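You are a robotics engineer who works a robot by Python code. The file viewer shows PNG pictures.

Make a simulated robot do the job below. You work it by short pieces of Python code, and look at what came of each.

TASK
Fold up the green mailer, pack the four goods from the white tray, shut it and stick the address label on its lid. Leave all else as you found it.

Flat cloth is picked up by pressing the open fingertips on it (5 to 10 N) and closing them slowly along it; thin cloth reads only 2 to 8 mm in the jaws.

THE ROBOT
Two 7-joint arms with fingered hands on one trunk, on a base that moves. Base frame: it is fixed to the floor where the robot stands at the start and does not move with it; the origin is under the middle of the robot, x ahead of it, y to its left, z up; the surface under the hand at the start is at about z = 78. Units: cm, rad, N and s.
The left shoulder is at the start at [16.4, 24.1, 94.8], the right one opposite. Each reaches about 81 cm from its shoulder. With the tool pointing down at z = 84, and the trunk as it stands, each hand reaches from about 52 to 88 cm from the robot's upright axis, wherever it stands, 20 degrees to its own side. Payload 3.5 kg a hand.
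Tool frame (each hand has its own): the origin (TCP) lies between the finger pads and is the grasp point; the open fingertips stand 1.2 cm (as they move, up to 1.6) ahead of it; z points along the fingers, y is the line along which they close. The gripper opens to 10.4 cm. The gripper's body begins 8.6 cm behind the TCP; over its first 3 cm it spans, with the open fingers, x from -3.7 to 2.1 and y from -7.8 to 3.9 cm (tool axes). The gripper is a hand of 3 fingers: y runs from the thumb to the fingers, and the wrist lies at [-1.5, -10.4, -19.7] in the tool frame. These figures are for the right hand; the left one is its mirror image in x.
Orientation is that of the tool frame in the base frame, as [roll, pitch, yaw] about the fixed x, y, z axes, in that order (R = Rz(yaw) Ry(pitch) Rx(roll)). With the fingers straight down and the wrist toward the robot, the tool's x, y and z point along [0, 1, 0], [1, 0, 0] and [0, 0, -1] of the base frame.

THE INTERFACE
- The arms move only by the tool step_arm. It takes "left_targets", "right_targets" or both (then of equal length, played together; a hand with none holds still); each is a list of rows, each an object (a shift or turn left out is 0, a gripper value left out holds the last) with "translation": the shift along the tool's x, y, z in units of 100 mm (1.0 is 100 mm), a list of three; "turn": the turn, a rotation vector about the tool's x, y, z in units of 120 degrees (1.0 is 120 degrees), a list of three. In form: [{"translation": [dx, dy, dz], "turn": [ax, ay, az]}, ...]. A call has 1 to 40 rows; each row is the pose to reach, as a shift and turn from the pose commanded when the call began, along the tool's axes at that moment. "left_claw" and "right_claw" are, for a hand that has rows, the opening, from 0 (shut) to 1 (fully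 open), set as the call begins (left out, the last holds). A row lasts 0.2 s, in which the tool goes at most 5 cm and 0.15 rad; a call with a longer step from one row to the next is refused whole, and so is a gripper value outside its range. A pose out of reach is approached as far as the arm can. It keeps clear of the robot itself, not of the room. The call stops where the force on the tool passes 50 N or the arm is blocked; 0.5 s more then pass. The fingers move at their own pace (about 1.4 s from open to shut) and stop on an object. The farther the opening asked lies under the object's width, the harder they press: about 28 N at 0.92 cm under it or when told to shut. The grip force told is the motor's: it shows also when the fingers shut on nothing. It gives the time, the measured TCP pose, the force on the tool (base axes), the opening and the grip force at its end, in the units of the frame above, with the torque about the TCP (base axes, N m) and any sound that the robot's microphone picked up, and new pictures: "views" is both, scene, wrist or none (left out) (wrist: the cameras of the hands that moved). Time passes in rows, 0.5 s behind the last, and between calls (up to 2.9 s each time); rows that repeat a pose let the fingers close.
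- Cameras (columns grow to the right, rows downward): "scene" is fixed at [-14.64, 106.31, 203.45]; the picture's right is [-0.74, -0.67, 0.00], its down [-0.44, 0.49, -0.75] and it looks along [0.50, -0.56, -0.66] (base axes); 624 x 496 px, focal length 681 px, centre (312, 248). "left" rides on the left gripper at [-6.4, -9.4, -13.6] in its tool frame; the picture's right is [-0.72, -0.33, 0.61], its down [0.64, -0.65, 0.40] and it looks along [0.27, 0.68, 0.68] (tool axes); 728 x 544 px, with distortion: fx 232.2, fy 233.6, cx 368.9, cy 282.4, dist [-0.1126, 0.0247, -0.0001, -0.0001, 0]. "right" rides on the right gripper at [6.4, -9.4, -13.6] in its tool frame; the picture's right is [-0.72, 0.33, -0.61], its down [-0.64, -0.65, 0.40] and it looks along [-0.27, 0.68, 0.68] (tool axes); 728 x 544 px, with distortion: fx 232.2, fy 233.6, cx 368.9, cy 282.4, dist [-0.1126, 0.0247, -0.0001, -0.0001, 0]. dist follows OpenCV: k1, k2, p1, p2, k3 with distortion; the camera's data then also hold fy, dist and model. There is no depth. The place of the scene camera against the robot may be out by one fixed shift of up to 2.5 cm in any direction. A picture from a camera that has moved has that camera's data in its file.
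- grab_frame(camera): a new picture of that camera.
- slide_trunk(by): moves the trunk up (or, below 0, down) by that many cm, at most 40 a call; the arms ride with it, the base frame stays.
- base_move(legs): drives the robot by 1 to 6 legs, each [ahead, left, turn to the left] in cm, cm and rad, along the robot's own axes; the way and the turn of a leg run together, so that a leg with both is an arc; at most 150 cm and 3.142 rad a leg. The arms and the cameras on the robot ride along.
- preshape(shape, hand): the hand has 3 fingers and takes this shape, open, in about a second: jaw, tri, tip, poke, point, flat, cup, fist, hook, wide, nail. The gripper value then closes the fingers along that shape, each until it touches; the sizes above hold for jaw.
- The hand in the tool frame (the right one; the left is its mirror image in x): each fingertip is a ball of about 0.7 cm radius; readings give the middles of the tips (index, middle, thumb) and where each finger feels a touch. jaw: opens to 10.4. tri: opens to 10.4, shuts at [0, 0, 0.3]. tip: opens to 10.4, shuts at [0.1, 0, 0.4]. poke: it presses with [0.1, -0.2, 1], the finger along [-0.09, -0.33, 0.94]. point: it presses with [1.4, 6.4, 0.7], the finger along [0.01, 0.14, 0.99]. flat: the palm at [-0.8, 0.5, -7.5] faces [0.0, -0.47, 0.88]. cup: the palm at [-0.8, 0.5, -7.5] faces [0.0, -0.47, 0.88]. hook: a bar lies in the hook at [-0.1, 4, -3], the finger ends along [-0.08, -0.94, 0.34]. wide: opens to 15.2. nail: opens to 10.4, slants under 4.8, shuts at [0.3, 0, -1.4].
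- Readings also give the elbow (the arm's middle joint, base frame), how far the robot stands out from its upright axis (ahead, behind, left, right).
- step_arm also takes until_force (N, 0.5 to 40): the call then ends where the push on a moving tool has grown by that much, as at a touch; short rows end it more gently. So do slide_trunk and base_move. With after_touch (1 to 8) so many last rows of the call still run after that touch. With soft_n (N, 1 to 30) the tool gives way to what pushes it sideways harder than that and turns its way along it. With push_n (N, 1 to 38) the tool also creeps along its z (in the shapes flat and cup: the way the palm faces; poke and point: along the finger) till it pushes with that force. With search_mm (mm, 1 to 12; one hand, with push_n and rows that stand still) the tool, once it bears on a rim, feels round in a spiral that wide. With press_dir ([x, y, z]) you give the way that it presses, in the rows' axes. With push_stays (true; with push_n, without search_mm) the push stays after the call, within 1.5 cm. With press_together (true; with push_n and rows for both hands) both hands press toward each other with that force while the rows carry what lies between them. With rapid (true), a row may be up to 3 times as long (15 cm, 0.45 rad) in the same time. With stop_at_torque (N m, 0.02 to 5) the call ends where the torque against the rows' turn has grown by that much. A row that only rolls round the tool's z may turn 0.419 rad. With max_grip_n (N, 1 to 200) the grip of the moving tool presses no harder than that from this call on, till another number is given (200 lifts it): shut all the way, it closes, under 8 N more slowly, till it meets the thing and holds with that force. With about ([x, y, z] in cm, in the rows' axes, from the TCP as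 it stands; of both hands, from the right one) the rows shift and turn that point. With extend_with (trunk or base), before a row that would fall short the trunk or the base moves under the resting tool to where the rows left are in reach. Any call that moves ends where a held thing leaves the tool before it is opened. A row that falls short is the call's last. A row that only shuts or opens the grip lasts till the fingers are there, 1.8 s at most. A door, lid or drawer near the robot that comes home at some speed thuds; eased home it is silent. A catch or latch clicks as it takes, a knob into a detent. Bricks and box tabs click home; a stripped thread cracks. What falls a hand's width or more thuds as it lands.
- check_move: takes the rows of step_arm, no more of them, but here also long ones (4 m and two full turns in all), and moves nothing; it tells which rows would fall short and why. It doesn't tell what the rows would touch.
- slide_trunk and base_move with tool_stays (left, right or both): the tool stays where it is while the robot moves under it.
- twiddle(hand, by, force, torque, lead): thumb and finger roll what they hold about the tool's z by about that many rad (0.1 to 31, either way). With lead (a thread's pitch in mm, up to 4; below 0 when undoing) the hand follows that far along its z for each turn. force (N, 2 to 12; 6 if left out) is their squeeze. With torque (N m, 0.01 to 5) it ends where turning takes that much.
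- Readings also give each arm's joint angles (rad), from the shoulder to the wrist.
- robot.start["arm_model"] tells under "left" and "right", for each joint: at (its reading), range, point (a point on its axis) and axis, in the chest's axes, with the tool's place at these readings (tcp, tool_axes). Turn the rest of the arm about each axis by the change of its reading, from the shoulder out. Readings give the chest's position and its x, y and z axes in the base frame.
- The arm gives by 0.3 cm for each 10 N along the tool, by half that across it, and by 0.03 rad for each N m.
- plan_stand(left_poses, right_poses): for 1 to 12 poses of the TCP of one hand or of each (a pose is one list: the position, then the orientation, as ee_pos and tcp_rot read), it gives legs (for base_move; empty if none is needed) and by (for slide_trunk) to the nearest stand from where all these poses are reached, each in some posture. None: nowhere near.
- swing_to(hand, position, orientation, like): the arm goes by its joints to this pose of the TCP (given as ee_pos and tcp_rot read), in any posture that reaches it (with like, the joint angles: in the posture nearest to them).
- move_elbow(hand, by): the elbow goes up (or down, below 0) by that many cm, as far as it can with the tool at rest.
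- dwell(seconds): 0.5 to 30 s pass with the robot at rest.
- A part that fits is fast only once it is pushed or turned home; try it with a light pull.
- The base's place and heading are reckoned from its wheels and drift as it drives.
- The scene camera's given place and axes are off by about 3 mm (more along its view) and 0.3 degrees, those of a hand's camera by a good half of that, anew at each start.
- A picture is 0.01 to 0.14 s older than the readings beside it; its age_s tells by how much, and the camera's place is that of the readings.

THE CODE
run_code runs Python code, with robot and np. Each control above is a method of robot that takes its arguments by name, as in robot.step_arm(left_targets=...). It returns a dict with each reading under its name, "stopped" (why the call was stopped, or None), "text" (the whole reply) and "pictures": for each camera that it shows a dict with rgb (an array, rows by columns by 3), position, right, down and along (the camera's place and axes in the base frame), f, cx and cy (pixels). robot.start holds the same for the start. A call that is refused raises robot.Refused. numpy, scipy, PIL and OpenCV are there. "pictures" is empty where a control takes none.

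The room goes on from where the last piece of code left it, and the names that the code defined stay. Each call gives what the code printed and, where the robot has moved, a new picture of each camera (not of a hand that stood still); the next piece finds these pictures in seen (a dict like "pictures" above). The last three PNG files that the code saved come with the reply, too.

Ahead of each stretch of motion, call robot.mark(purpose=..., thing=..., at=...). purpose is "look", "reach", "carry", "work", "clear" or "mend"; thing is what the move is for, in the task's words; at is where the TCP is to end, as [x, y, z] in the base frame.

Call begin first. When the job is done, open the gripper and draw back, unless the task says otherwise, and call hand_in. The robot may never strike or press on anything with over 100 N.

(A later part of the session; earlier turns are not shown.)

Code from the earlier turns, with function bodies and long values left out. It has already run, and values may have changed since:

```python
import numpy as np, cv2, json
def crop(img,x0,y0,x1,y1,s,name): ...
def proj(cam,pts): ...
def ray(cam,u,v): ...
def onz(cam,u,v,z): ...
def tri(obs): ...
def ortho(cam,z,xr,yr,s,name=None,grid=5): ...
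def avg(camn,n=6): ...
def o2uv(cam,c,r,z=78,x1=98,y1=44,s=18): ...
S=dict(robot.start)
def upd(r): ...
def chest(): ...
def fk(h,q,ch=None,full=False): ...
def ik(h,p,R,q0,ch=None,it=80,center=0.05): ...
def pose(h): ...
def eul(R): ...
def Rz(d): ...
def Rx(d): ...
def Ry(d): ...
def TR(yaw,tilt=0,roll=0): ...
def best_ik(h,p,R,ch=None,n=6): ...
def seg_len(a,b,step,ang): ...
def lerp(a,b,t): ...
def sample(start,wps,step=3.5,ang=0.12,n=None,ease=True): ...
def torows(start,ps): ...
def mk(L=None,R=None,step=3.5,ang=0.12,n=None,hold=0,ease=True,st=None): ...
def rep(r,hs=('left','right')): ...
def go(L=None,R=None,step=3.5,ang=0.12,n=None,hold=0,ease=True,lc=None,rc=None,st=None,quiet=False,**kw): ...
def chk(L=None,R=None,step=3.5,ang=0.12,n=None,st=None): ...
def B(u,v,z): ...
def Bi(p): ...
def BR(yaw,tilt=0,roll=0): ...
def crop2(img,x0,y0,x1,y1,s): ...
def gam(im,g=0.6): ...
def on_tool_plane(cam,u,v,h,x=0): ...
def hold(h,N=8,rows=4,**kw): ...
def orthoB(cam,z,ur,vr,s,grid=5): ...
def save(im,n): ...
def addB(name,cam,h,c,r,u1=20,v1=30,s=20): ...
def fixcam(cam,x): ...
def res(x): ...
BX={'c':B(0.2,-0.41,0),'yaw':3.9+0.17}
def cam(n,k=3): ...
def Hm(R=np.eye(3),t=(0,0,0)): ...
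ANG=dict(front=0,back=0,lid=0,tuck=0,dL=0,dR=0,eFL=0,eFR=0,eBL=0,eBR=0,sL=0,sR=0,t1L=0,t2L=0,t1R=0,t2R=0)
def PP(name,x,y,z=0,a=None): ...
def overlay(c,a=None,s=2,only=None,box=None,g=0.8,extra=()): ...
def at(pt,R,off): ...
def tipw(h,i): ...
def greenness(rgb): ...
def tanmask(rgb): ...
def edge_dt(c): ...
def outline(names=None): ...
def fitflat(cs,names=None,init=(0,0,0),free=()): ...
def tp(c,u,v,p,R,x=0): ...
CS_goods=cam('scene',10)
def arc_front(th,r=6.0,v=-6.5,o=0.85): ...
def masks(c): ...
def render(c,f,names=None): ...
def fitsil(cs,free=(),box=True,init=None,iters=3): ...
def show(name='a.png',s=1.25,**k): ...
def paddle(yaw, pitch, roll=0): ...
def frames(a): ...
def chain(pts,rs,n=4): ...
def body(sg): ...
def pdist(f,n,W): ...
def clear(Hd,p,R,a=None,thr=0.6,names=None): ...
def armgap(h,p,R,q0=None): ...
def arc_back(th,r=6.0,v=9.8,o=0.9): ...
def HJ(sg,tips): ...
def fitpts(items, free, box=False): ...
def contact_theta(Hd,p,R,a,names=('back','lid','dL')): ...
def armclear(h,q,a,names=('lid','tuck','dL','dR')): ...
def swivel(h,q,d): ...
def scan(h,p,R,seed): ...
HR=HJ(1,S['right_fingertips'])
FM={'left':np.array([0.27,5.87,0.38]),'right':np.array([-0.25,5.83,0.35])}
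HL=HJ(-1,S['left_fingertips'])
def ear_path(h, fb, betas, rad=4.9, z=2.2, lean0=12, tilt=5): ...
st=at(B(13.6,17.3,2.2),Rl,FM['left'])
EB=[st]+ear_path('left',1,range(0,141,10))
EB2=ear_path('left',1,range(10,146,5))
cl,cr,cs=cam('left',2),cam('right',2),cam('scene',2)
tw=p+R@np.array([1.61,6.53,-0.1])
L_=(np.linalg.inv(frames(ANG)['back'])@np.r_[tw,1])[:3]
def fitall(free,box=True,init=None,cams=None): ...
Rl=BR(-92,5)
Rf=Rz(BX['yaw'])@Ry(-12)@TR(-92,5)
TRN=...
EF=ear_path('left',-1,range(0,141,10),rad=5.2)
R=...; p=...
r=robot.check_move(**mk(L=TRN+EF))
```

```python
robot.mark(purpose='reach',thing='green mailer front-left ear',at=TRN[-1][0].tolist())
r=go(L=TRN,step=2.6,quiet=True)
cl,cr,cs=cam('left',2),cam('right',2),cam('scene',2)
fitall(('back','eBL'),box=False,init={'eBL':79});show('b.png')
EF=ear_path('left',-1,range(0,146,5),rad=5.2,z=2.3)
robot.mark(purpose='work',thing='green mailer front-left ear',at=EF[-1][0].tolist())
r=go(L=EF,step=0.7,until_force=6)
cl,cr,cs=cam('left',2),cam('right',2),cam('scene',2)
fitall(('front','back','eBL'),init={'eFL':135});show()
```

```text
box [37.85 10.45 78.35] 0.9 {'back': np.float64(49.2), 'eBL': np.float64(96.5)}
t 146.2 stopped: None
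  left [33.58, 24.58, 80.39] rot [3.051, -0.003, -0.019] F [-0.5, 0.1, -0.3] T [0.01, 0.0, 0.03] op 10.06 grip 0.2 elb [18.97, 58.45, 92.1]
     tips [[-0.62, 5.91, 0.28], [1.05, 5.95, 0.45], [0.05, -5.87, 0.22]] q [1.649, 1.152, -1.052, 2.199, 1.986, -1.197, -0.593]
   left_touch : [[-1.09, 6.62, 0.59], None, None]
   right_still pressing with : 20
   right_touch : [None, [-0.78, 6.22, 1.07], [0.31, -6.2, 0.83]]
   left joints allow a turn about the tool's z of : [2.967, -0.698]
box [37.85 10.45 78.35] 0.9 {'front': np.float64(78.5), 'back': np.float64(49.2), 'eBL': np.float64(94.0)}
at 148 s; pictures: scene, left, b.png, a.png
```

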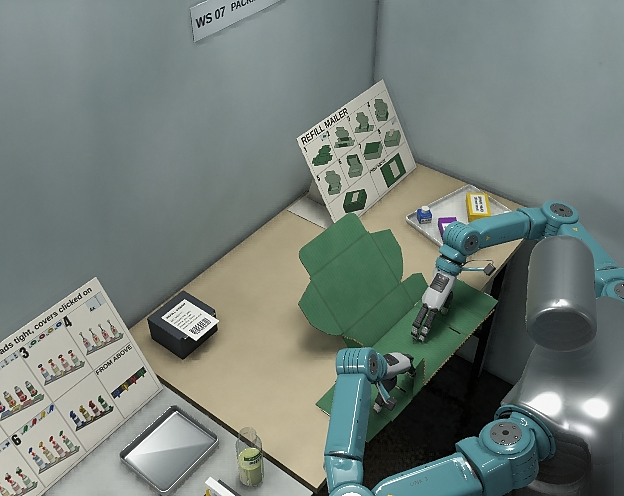

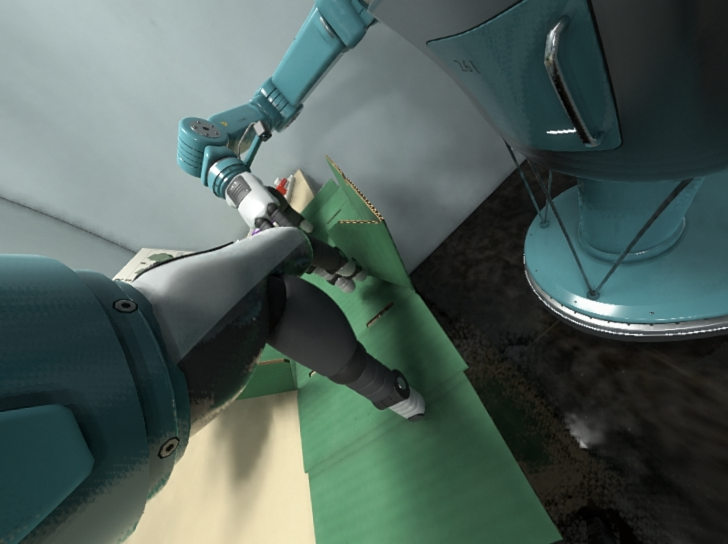

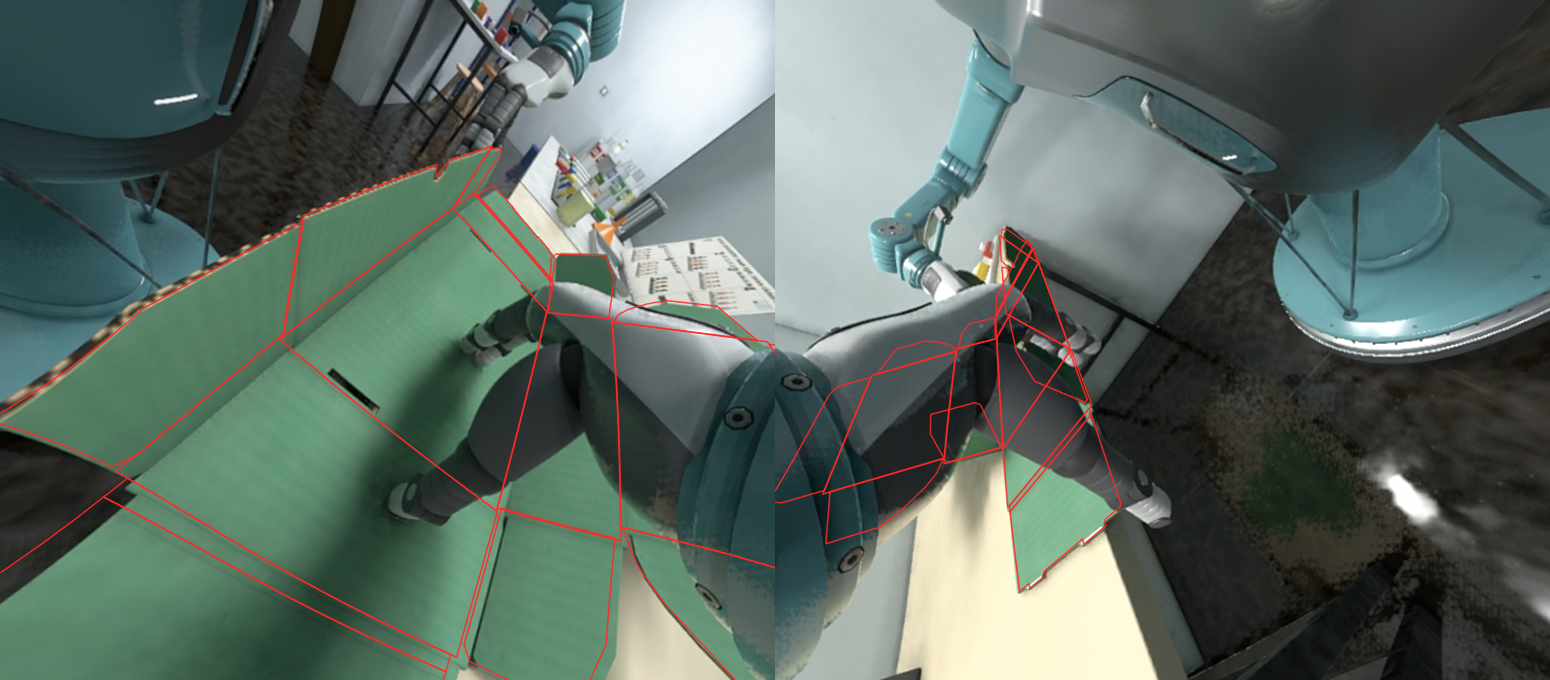

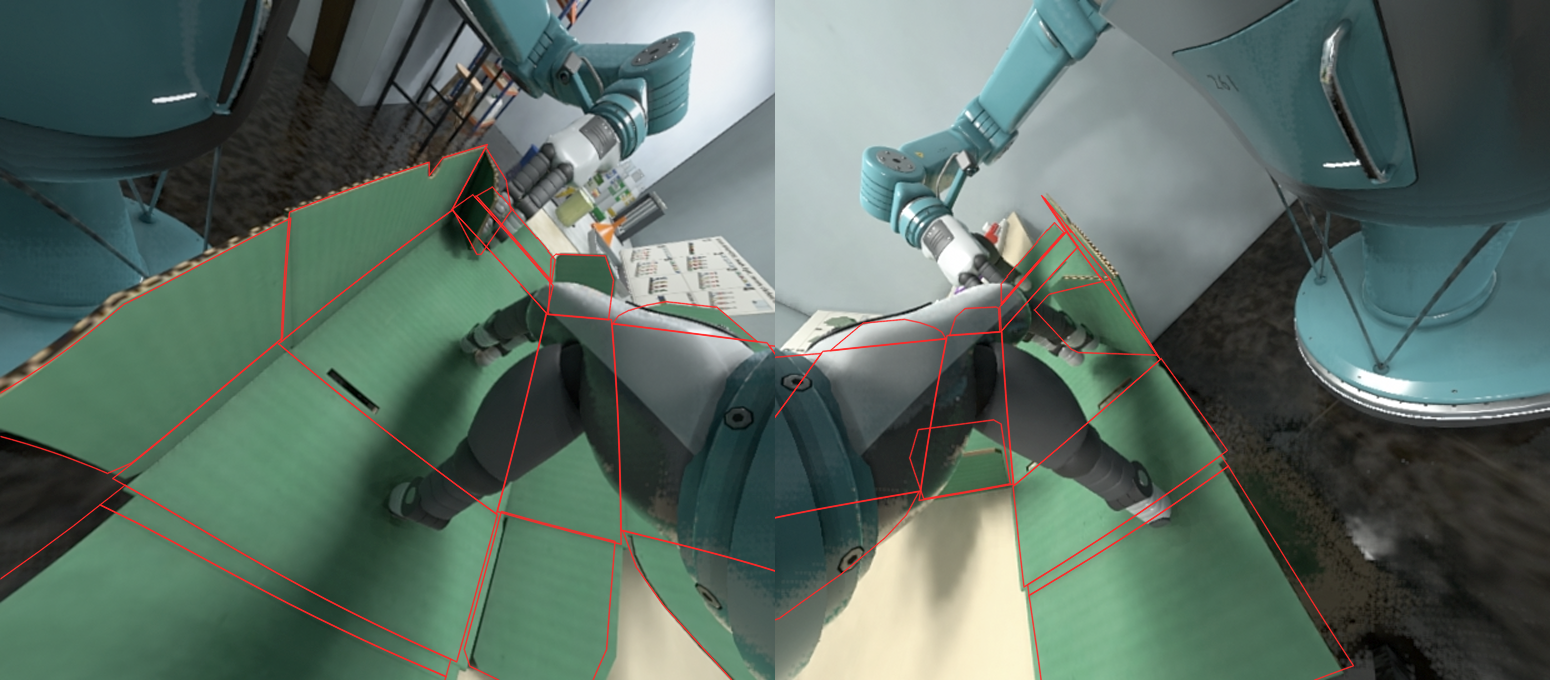

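```python
ANG.update(eFL=79,eBL=79,front=82)
print('tray corners',[onz(CS_goods,*uv,79.5) for uv in[(459.5,258),(406,217.5),(470,185),(526,219)]])
HLw=[at(B(-2,10.5,4.5),BR(-92,5),FM['left']),at(B(-0.5,9.5,9.8),BR(-92,3),FM['left']),(B(0.8,5,9.6),BR(-91,0)),(B(1,2.5,7),BR(-90,0)),(B(1,2.5,1.8),BR(-90,-0.5))]
Rr=BR(94,5);Rrf=Rz(BX['yaw'])@Ry(-12)@TR(94,5)
HRw=[(pose('right')[0]+[0,-0.5,2],BR(93,2)),at(B(-1,-17,3.0),Rr,FM['right']),at(B(-4,-21.3,3.0),Rr,FM['right']),at(B(-8,-21.8,2.8),Rrf,FM['right']),at(B(-11.3,-20.8,2.6),Rrf,FM['right']),at(B(-11.3,-17.3,2.3),Rrf,FM['right'])]
N=16
for (p,R),(p2,R2) in zip(sample(pose('left'),HLw,n=N),sample(pose('right'),HRw,n=N)): print(Bi(p),clear(HL,p,R),Bi(p2),clear(HR,p2,R2))
EFR=ear_path('right',-1,range(0,146,5),rad=5.2,z=2.3)
r=robot.check_move(**mk(L=HLw,R=HRw,n=N));print(r['text'][:300])
r=robot.check_move(**mk(R=HRw+EFR));print(r['text'][:300])
```

```text
tray corners [array([ 46.58, -22.97,  79.5 ]), array([ 67.58, -27.47,  79.5 ]), array([ 62.27, -53.39,  79.5 ]), array([ 41.38, -49.96,  79.5 ])]
[-3.54 14.76  2.63] {} [ 0.98 -9.2   1.96] {}
[-2.53 15.88  3.82] {} [  0.79 -10.74   2.86] {}
[-1.79 16.21  5.36] {} [  0.49 -12.99   2.85] {}
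[-1.3  15.87  7.19] {} [  0.19 -15.23   2.85] {}
[-0.8  15.54  9.02] {} [ -0.12 -17.47   2.85] {}
[-0.43 14.37  9.85] {} [ -0.42 -19.71   2.85] {}
[-0.18 12.47  9.8 ] {} [ -0.72 -21.95   2.84] {}
[ 0.07 10.56  9.75] {} [ -1.62 -23.96   2.84] {}
[0.32 8.66 9.7 ] {} [ -2.91 -25.81   2.84] {}
[0.57 6.75 9.65] {} [ -4.26 -27.19   2.82] {}
[0.81 4.89 9.49] {} [ -5.73 -27.38   2.76] {}
[0.92 3.56 8.1 ] {} [ -7.2  -27.56   2.7 ] {}
[1.   2.5  6.61] {} [ -9.07 -27.26   2.6 ] {}
[1.   2.5  4.68] {} [-11.11 -26.52   2.47] {}
[1.   2.5  2.76] {} [-11.11 -24.27   2.27] {}
[1.  2.5 1.8] {'index/base': 0.6, 'middle/base': 0.6} [-11.11 -23.14   2.18] {}
every row is in reach
left fingertips at the last pose, as now bent (base frame): [[38.4, 8.2, 79.6], [40.1, 7.1, 79.7], [38.8, 18.8, 80.0]]
right fingertips at the last pose, as now bent (base frame): [[26.0, -7.2, 79.9], [27.7, -6.9, 80.1], [27.7, -18.4, 79.7]]
every row is in reach
right fingertips at the last pose, as now bent (base frame): [[33.3, 2.0, 79.8], [35.0, 2.3, 79.6], [34.8, -9.2, 79.3]]
at 150 s; pictures: scene
```

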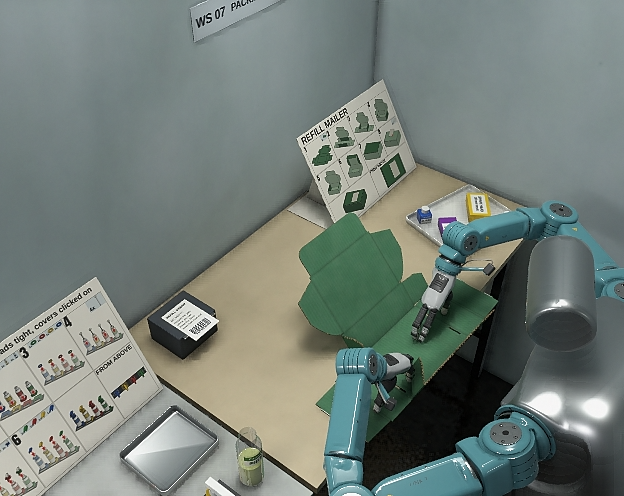

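```python
def go2(Lps=None,Rps=None,lc=None,rc=None,quiet=False,**kw):
    a={};n=max(len(x) for x in(Lps,Rps) if x is not None)
    for h,ps in(('left',Lps),('right',Rps)):
        if ps is not None: a[h+'_targets']=torows(pose(h),list(ps)+[ps[-1]]*(n-len(ps)))
    if lc is not None:a['left_claw']=lc
    if rc is not None:a['right_claw']=rc
    r=upd(robot.step_arm(**a,**kw))
    if not quiet: rep(r,[h for h,v in(('left',Lps),('right',Rps)) if v is not None])
    return r
HLw[0]=at(B(-2.3,13.2,3.5),BR(-92,5),FM['left']);HLw[1]=at(B(-0.8,12.5,9.8),BR(-92,3),FM['left'])
robot.mark(purpose='reach',thing='green mailer front-right ear',at=HRw[-1][0].tolist())
r=go2(sample(pose('left'),HLw,n=14),[pose('right')]*2+sample(pose('right'),HRw,n=12))
r=go(L=[(B(1,2.5,0.0),BR(-90,-0.5))],step=0.5,ease=False,until_force=4,quiet=True)
r=hold('left',18,rows=3)
cl,cr,cs=cam('left',2),cam('right',2),cam('scene',2)
fitall(('front','back','eBL','eFL'));show();save(overlay(cs,s=3,box=(250,190,530,450)),'b.png')
```

```text
t 154.9 stopped: None
  left [38.77, 12.84, 80.14] rot [-3.137, 0.006, 0.016] F [0.3, -0.6, 0.7] T [0.0, 0.02, -0.01] op 9.8 grip 0.0 elb [30.1, 48.27, 92.69]
     tips [[-0.58, 5.82, 0.27], [1.05, 5.95, 0.45], [0.05, -5.87, 0.22]] q [1.827, 0.667, -1.23, 1.962, 1.73, -1.227, -0.279]
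  right [27.06, -12.95, 80.03] rot [3.095, 0.197, -3.045] F [-0.1, 0.1, 0.2] T [-0.02, 0.01, 0.01] op 9.53 grip 0.1 elb [8.5, -46.46, 95.62]
     tips [[0.57, 5.69, 0.26], [-1.09, 5.86, 0.41], [-0.01, -5.84, 0.16]] q [1.773, 1.504, -1.185, 2.506, -1.108, 1.044, 2.335]
   left joints allow a turn about the tool's z of : [2.793, -3.665]
   right joints allow a turn about the tool's z of : [0.0, -2.793]
t 157.6 stopped: None
  left [38.84, 12.88, 79.12] rot [3.123, -0.009, 0.014] F [-2.1, 3.9, 15.4] T [-0.8, -0.1, -0.07] op 9.75 grip 0.1 elb [29.45, 48.76, 91.74]
     tips [[-0.58, 5.82, 0.27], [1.06, 5.9, 0.25], [0.05, -5.87, 0.22]] q [1.791, 0.681, -1.229, 1.979, 1.702, -1.194, -0.295]
   left_mean force : [-1.8, 2.2, 10.45]
   left_still pressing with : 18
   left_touch : [None, [0.81, 6.06, 1.08], [-0.02, -5.93, 0.92]]
   right_mean force : [-0.03, -0.21, 0.09]
   left joints allow a turn about the tool's z of : [2.793, -3.665]
box [37.85 10.45 78.35] 0.9 {'front': np.float64(76.5), 'back': np.float64(49.2), 'eBL': np.float64(79.0), 'eFL': np.float64(83.2)}
at 160 s; pictures: scene, right, left, a.png, b.png
```

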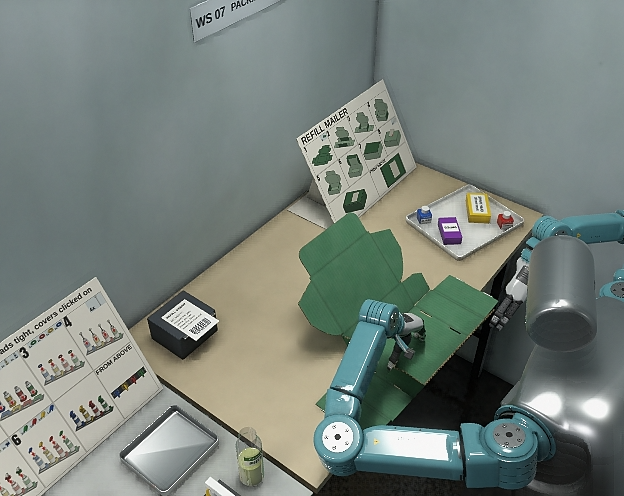

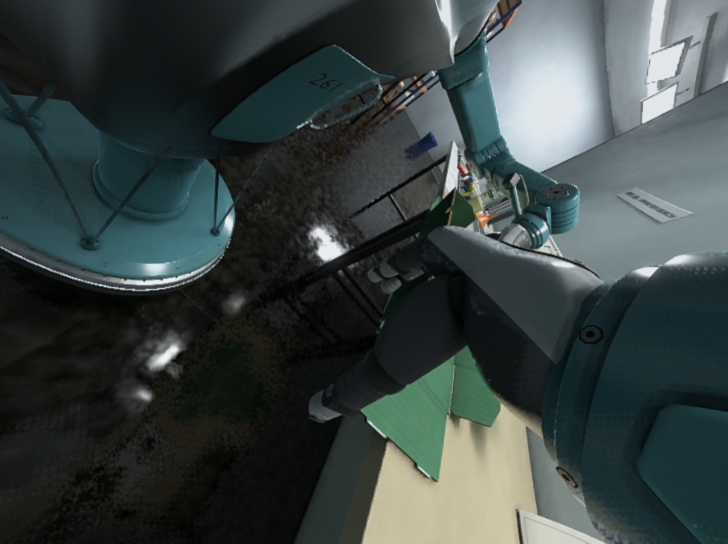

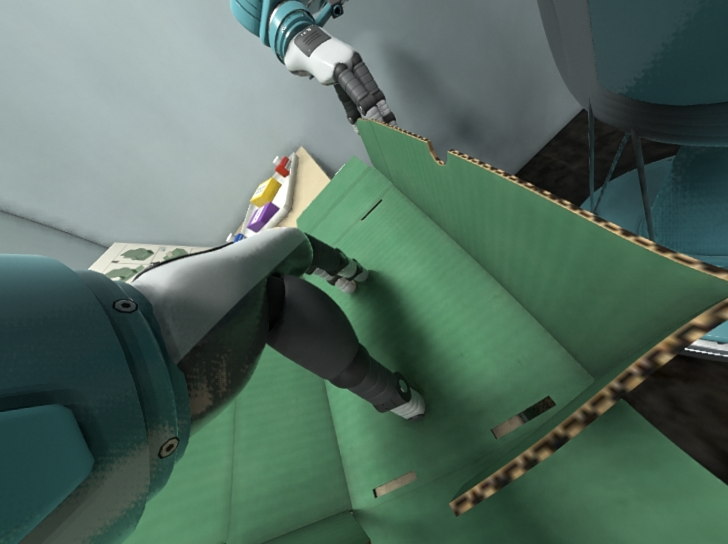

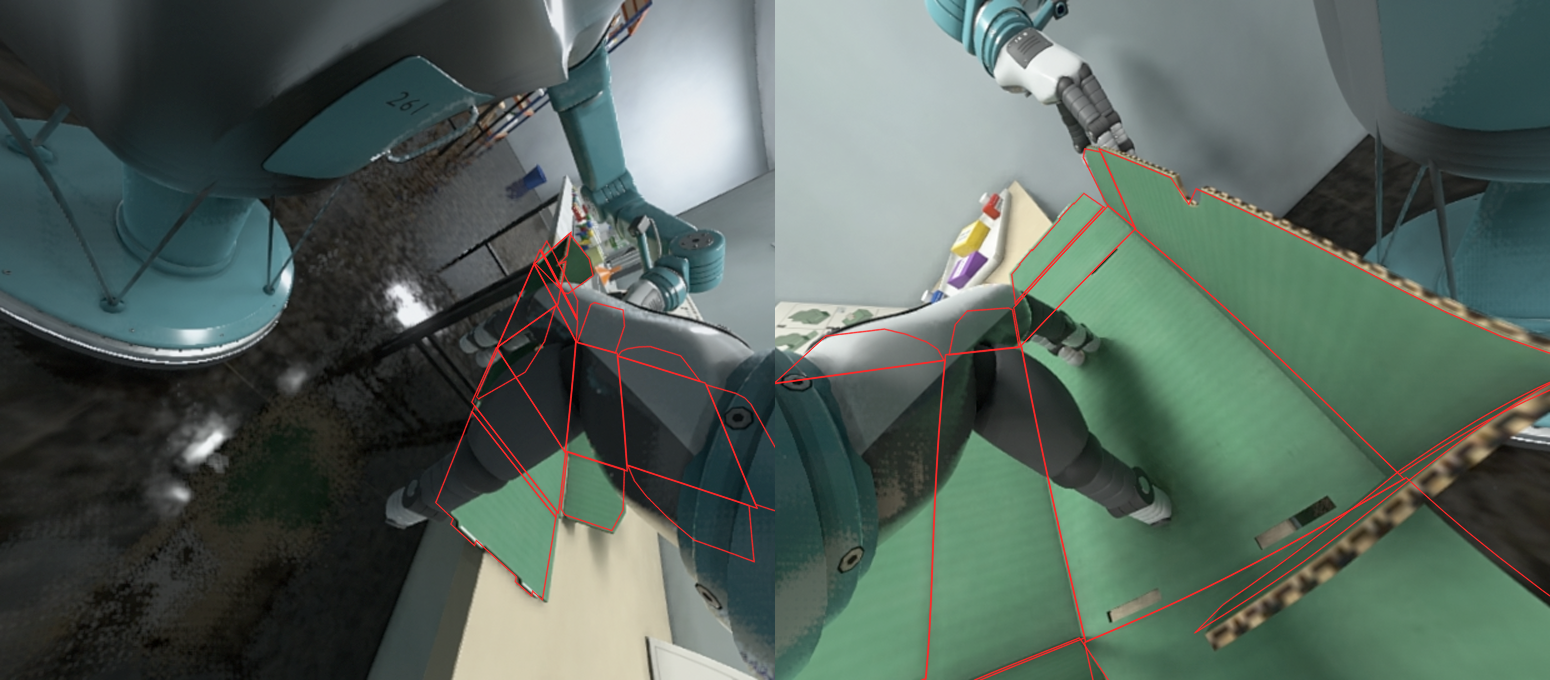

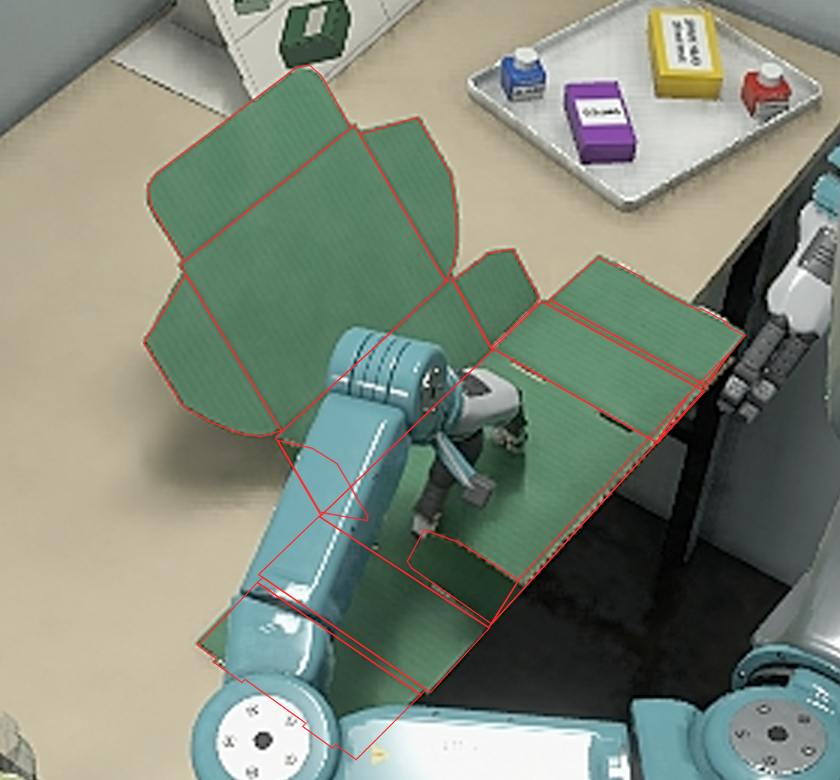

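```python
ANG.update(front=80,eFL=80)
EFR=ear_path('right',-1,range(0,146,5),rad=5.2,z=2.3)
robot.mark(purpose='work',thing='green mailer front-right ear',at=EFR[-1][0].tolist())
r=go(R=EFR,step=0.9,until_force=6)
cl=cam('left',2);save(overlay(cl,{'eFR':135},s=2,box=(200,60,620,400)),'a.png')
Rrb=Rz(BX['yaw'])@Ry(12)@TR(94,5)
TRB=[at(B(-2.6,-12,2.6),Rr,FM['right']),at(B(0,-15,3.6),Rr,FM['right']),at(B(4,-20.6,4.8),Rr,FM['right']),at(B(9,-21.4,4.8),Rrb,FM['right']),at(B(14.2,-20.8,4.2),Rrb,FM['right']),at(B(14.4,-17.5,2.3),Rrb,FM['right']),at(B(13,-17.2,2.2),Rrb,FM['right'])]
for p,R in sample(pose('right'),TRB,n=16): print(Bi(p+R@FM['right']),clear(HR,p,R,{'eFR':80}),'thumb',p+R@np.array([0,-6,0.2]))
EBR=ear_path('right',1,range(0,146,5))
r=robot.check_move(**mk(R=TRB+EBR));print(r['text'][:300])
```

```text
t 166.7 stopped: None
  right [34.24, -3.77, 80.6] rot [3.056, 0.008, -3.054] F [0.2, -0.4, 0.2] T [0.03, 0.03, -0.07] op 9.33 grip 0.1 elb [23.34, -39.67, 93.22]
     tips [[0.6, 5.85, 0.14], [-1.09, 5.86, 0.41], [-0.01, -5.84, 0.16]] q [1.819, 0.962, -1.239, 2.143, -1.189, 1.141, 2.604]
   left_still pressing with : 18
   left_touch : [None, [0.8, 6.29, 0.98], [-0.3, -6.33, 0.75]]
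   right_touch : [[1.01, 6.43, 0.75], None, None]
   right joints allow a turn about the tool's z of : [0.175, -4.363]
[-3.63 -9.31  2.45] {} thumb [ 35.15 -10.69  79.94]
[ -2.88 -11.28   2.56] {'index/eFR': -0.3, 'middle/eFR': 0.3} thumb [ 35.92 -12.65  80.03]
[ -1.75 -12.98   2.93] {'index/eFR': -0.8, 'middle/eFR': -0.7} thumb [ 37.06 -14.33  80.39]
[ -0.41 -14.52   3.44] {'index/eFR': 0.5} thumb [ 38.42 -15.86  80.91]
[  0.84 -16.17   3.85] {} thumb [ 39.7  -17.48  81.32]
[  2.04 -17.86   4.21] {} thumb [ 40.93 -19.15  81.68]
[  3.25 -19.55   4.58] {} thumb [ 42.17 -20.83  82.04]
[  4.66 -20.71   4.8 ] {} thumb [ 43.57 -21.96  82.25]
[  6.38 -20.98   4.8 ] {} thumb [ 45.23 -22.21  82.22]
[  8.11 -21.26   4.8 ] {} thumb [ 46.89 -22.46  82.18]
[ 10.01 -21.28   4.68] {} thumb [ 48.76 -22.45  82.05]
[ 12.09 -21.04   4.44] {} thumb [ 50.83 -22.18  81.81]
[ 14.17 -20.8    4.2 ] {} thumb [ 52.91 -21.91  81.57]
[ 14.31 -19.     3.16] {} thumb [ 53.02 -20.1   80.53]
[ 14.03 -17.42   2.27] {'index/eBR': 0.6} thumb [ 52.71 -18.53  79.64]
[ 13.  -17.2   2.2] {'index/eBR': -0.4} thumb [ 51.68 -18.32  79.57]
every row is in reach
right fingertips at the last pose, as now bent (base frame): [[41.4, 1.0, 80.2], [43.0, 2.2, 80.4], [42.9, -9.6, 79.6]]
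at 169 s; pictures: scene, right, left, a.png
```

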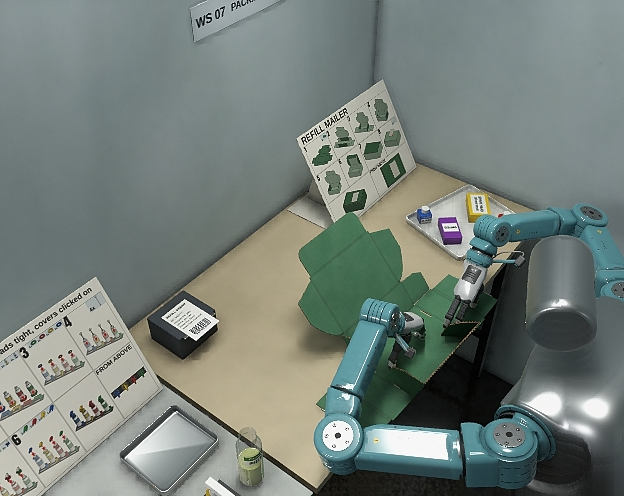

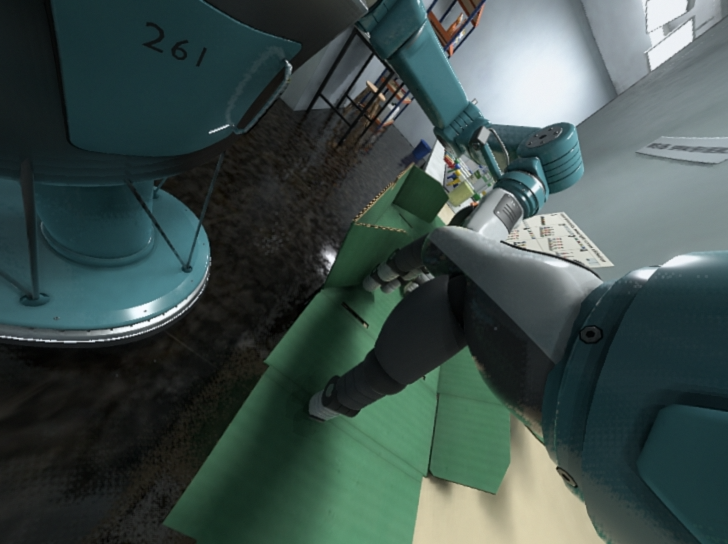

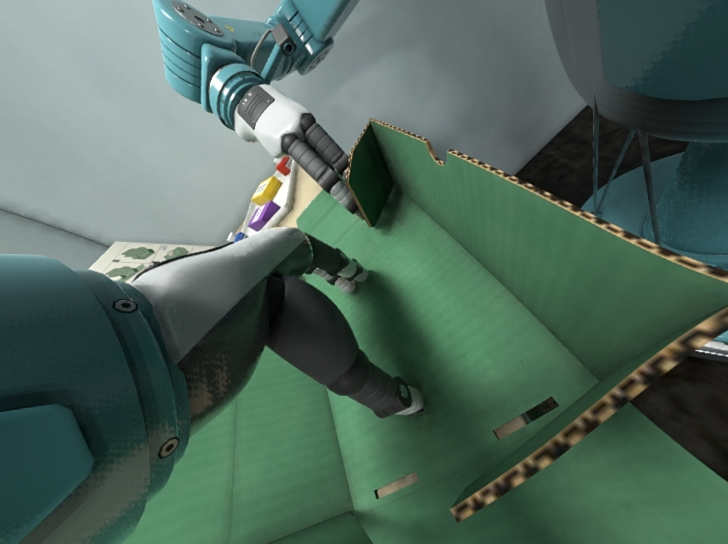

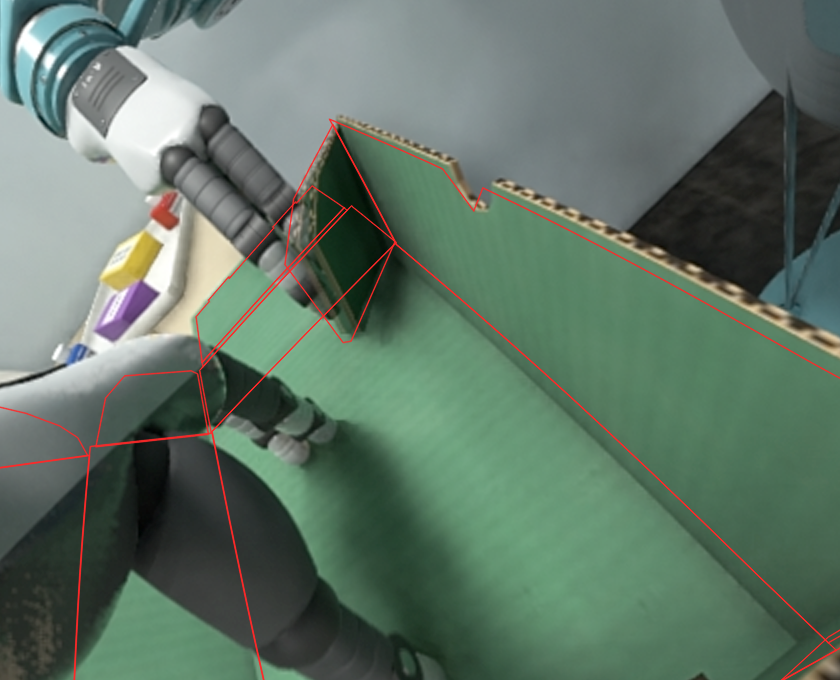

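```python
TRB[0]=at(B(-2.0,-12.5,2.6),Rr,FM['right'])
robot.mark(purpose='reach',thing='green mailer back-right ear',at=TRB[-1][0].tolist())
r=go(R=TRB,step=2.6,quiet=True)
EBR=ear_path('right',1,range(0,146,5))
robot.mark(purpose='work',thing='green mailer back-right ear',at=EBR[-1][0].tolist())
r=go(R=EBR,step=0.9,until_force=6)
cl,cr,cs=cam('left',2),cam('right',2),cam('scene',2)
fitall(('back','eFR'),box=False,init={'eFR':80,'eBR':135});show();save(overlay(cs,s=3,box=(250,190,530,450)),'b.png')
```

```text
t 180.2 stopped: None
  right [42.11, -3.63, 80.13] rot [3.057, -0.002, -3.059] F [-0.4, -0.2, -0.4] T [0.02, 0.01, 0.05] op 9.69 grip 0.0 elb [27.01, -36.16, 93.32]
     tips [[0.61, 5.92, 0.32], [-1.14, 5.79, 0.42], [-0.01, -5.84, 0.16]] q [1.848, 0.798, -1.276, 1.787, -1.147, 1.222, 2.419]
   left_still pressing with : 18
   left_touch : [None, [0.84, 6.15, 1.15], [-0.38, -6.18, 0.84]]
   right_touch : [None, [-1.72, 6.48, -0.14], None]
   right joints allow a turn about the tool's z of : [0.349, -5.585]
box [37.85 10.45 78.35] 0.9 {'back': np.float64(51.2), 'eFR': np.float64(67.0)}
at 182 s; pictures: scene, right, a.png, b.png
```

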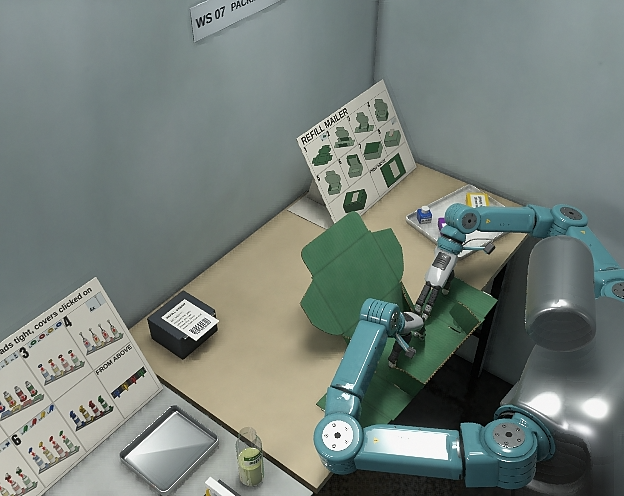

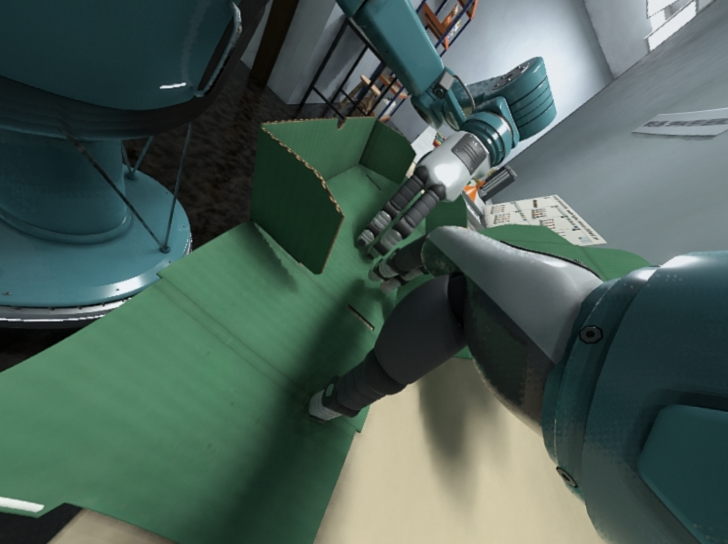

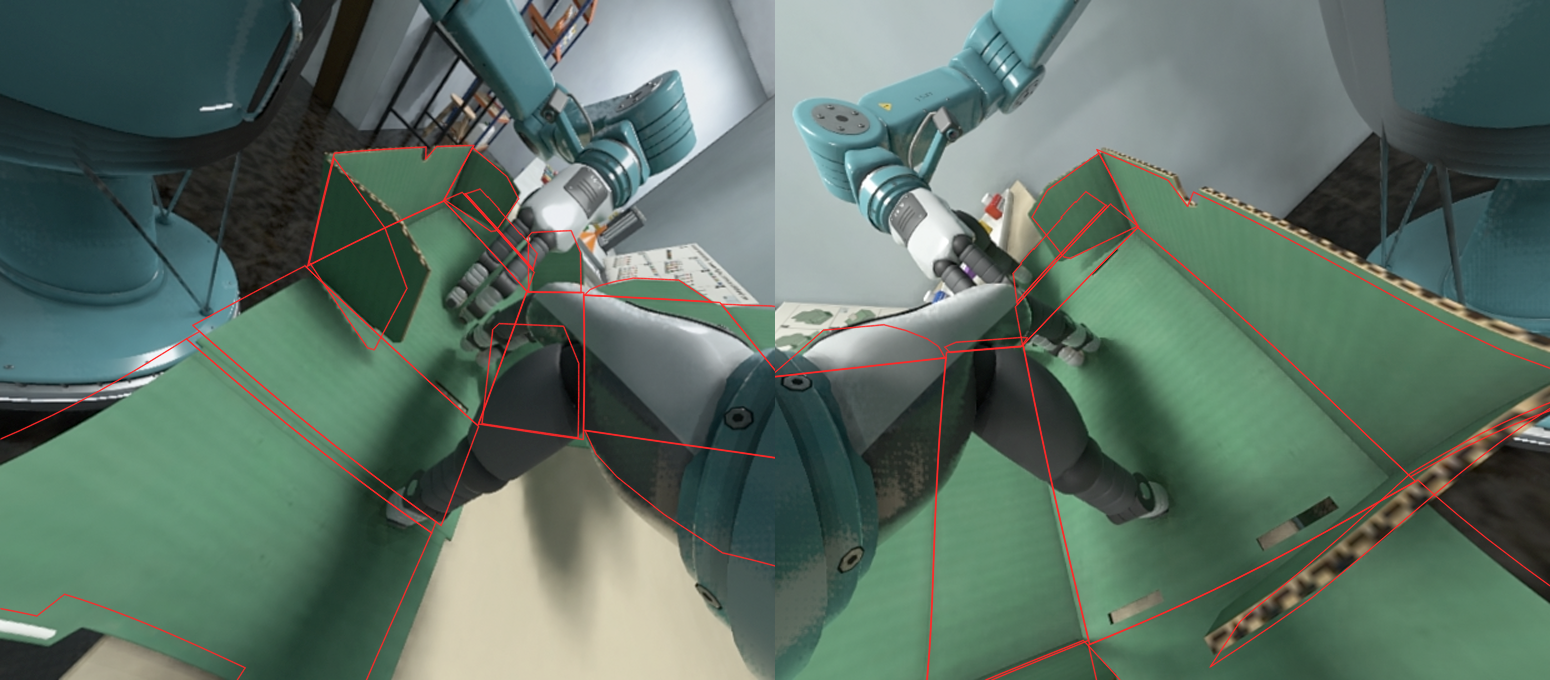

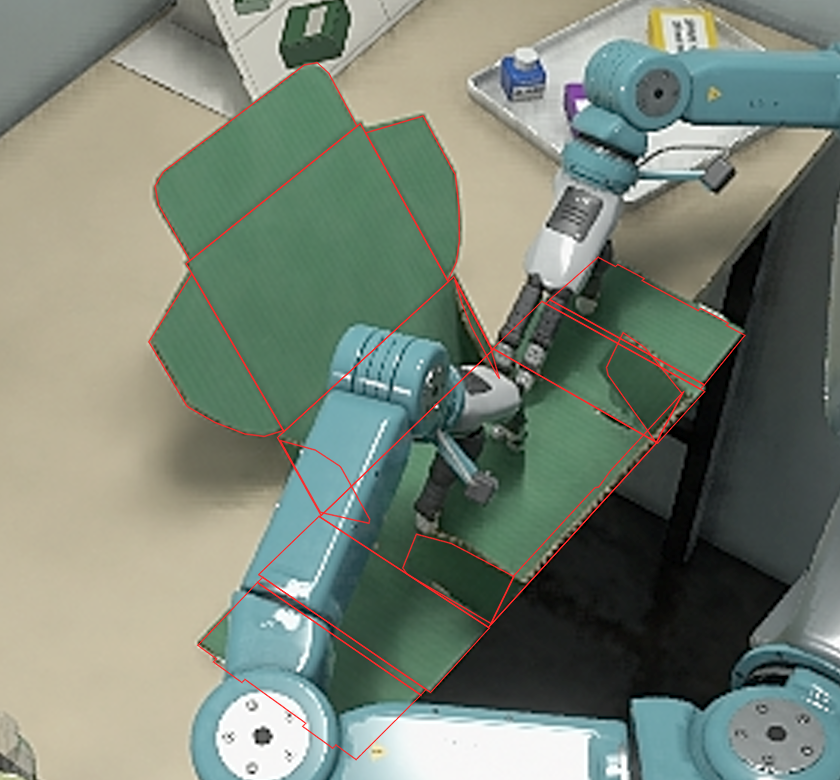

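```python
ANG.update(eFR=80,eBR=79,back=50)
save(np.hstack([orthoB(cr,0,(-12,12),(-32,-8),28,grid=2),orthoB(cs,0,(-12,12),(-32,-8),28,grid=2)]),'a.png')
def side_tip(h,Sd,T,tilt,yaw,u,s=2.0,edge=0.0):
    sd='L' if h=='left' else 'R';sg=1 if h=='left' else -1
    a={'s'+sd:Sd,'t1'+sd:T/2,'t2'+sd:T/2};R=BR(-sg*yaw,tilt)
    E=PP('t2'+sd,7.3+edge,-u*sg,-0.12,a)
    return at(E+R[:,2]*s-R[:,1]*0.9,R,FM[h]),a
Rk=BR(82,28)
HK=[at(B(3.2,-11,2.3),Rr,FM['right']),at(B(2.8,-15.5,2.8),Rr,FM['right']),at(B(0,-22,4.5),BR(90,12),FM['right']),at(B(-4.7,-29,3.8),BR(84,22),FM['right']),at(B(-4.9,-29.6,0.5),Rk,FM['right']),at(B(-4.9,-29.0,-2.2),Rk,FM['right'])]
for p,R in sample(pose('right'),HK,n=14): print(Bi(p+R@FM['right']),clear(HR,p,R),'wrist',p+R@[-1.5,-10.4,-19.7])
SW=[side_tip('right',Sd,min(10,Sd*0.8),28 if Sd<50 else 28-(Sd-50)*0.7,82+min(10,Sd/5),-4.7+4.7*np.clip((Sd-15)/45,0,1),edge=0.3 if Sd<30 else 0) for Sd in range(0,71,5)]
for (p,R),a in SW: print(a['sR'],Bi(p+R@FM['right']),clear(HR,p,R,a))
r=robot.check_move(**mk(R=HK+[w for w,a in SW]));print(r['text'][:300])
```

```text
[ 3.61 -9.41  2.08] {'palm/eBR': -0.2, 'middle/eBR': -0.0, 'thumb/t2R': 0.5} wrist [ 44.37 -16.62  99.01]
[  3.14 -11.65   2.37] {'index/eBR': 0.4, 'middle/eBR': -0.4} wrist [ 43.95 -18.89  99.28]
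[  2.94 -13.93   2.63] {'index/eBR': 0.2, 'middle/eBR': -0.4} wrist [ 43.78 -21.18  99.53]
[  2.52 -16.14   2.97] {} wrist [ 43.29 -23.63  99.66]
[  1.63 -18.2    3.51] {} wrist [ 42.06 -26.46  99.48]
[  0.74 -20.26   4.05] {} wrist [ 40.81 -29.25  99.28]
[ -0.2  -22.3    4.47] {} wrist [ 39.46 -32.    98.91]
[ -1.45 -24.14   4.29] {} wrist [ 37.66 -34.61  97.78]
[ -2.69 -25.99   4.1 ] {} wrist [ 35.83 -37.18  96.61]
[ -3.94 -27.86   3.92] {} wrist [ 33.98 -39.69  95.41]
[ -4.74 -29.13   3.04] {} wrist [ 32.59 -41.62  93.35]
[ -4.86 -29.49   1.09] {} wrist [ 31.92 -42.65  89.96]
[ -4.9  -29.25  -1.07] {} wrist [ 31.72 -42.59  87.36]
[ -4.9 -29.   -2.2] {} wrist [ 31.71 -42.34  86.23]
0 [ -4.68 -27.36  -2.4 ] {'index/t2R': -0.3, 'middle/t2R': -0.3}
5 [ -4.68 -27.25  -0.49] {'index/t2R': -0.3, 'middle/t2R': -0.3}
10 [ -4.68 -26.89   1.39] {'index/t2R': -0.3, 'middle/t2R': -0.3}
15 [ -4.69 -26.4    2.96] {'index/t2R': -0.3, 'middle/t2R': -0.3}
20 [ -4.17 -25.89   4.21] {'index/t2R': -0.2, 'middle/t2R': -0.3}
25 [ -3.65 -25.27   5.42] {'index/t2R': -0.2, 'middle/t2R': -0.3}
30 [ -3.13 -24.32   6.38] {'index/t2R': -0.3, 'middle/t2R': -0.3}
35 [ -2.61 -23.52   7.45] {'index/t2R': -0.3, 'middle/t2R': -0.3}
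40 [ -2.09 -22.62   8.44] {'index/t2R': -0.2, 'middle/t2R': -0.3}
45 [ -1.57 -21.65   9.35] {'index/t2R': -0.1, 'middle/t2R': -0.3}
50 [ -1.05 -20.6   10.17] {'index/t2R': -0.1, 'middle/t2R': -0.3}
55 [ -0.52 -19.61  10.89] {'index/t2R': -0.1, 'middle/t2R': -0.3}
60 [  0.   -18.57  11.52] {'index/t2R': -0.1, 'middle/t2R': -0.3}
65 [  0.01 -17.47  12.05] {'index/t2R': -0.1, 'middle/t2R': -0.3}
70 [  0.01 -16.34  12.48] {'index/t2R': -0.1, 'middle/t2R': -0.3}
every row is in reach
right fingertips at the last pose, as now bent (base frame): [[37.4, -5.9, 91.0], [39.1, -5.8, 90.9], [38.6, -17.4, 88.3]]
at 184 s; pictures: scene, a.png
```

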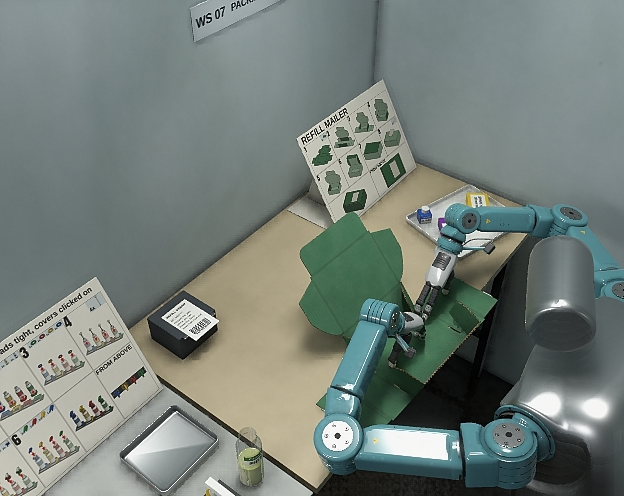

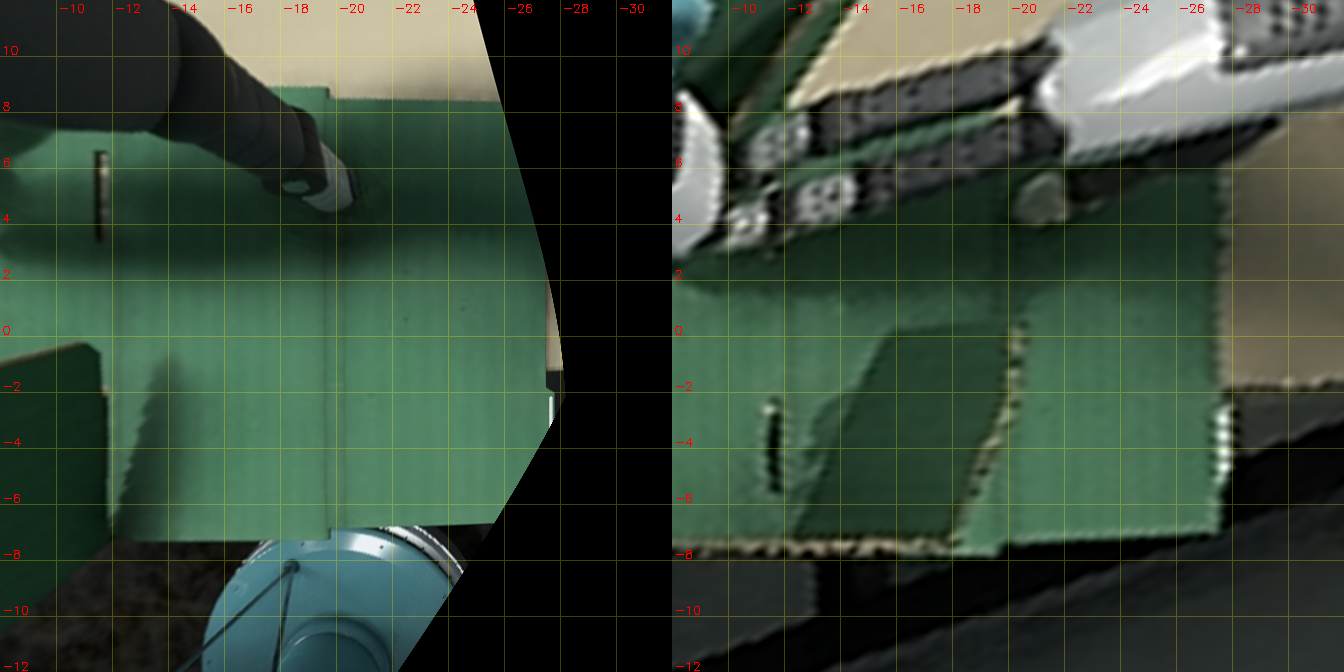

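```python
BXL=dict(BX);BXR={'c':B(0.65,-0.35,0),'yaw':BX['yaw']}
def use(b): BX.update(c=b['c'].copy(),yaw=b['yaw'])
use(BXR)
Rk=BR(82,28)
HK=[at(B(2.6,-11,2.3),Rr,FM['right']),at(B(2.3,-15.5,2.8),Rr,FM['right']),at(B(0,-22,4.5),BR(90,12),FM['right']),at(B(-4.7,-29,3.8),BR(84,22),FM['right']),at(B(-5.0,-29.7,0.5),Rk,FM['right']),at(B(-5.0,-29.2,-2.2),Rk,FM['right']),at(B(-5.0,-28.1,-2.4),Rk,FM['right'])]
robot.mark(purpose='reach',thing='green mailer right side wall',at=HK[-1][0].tolist())
r=go(R=HK,step=2.4)
cl,cr,cs=cam('left',2),cam('right',2),cam('scene',2)
save(overlay(cr,s=2.2,box=(100,60,560,520)),'a.png')
```

```text
t 188.3 stopped: None
  right [33.1, -23.46, 73.61] rot [2.653, 0.004, 3.019] F [-0.6, -0.3, -0.5] T [-0.01, 0.0, -0.03] op 9.69 grip 0.0 elb [6.22, -46.55, 94.79]
     tips [[0.61, 5.92, 0.32], [-1.04, 5.88, 0.41], [-0.01, -5.84, 0.16]] q [1.368, 1.59, -1.279, 1.864, -0.422, 1.084, 1.433]
   left_still pressing with : 18
   left_touch : [None, [0.85, 6.18, 1.09], [-0.52, -6.21, 0.77]]
   right joints allow a turn about the tool's z of : [1.745, -3.665]
at 190 s; pictures: scene, right, a.png
```

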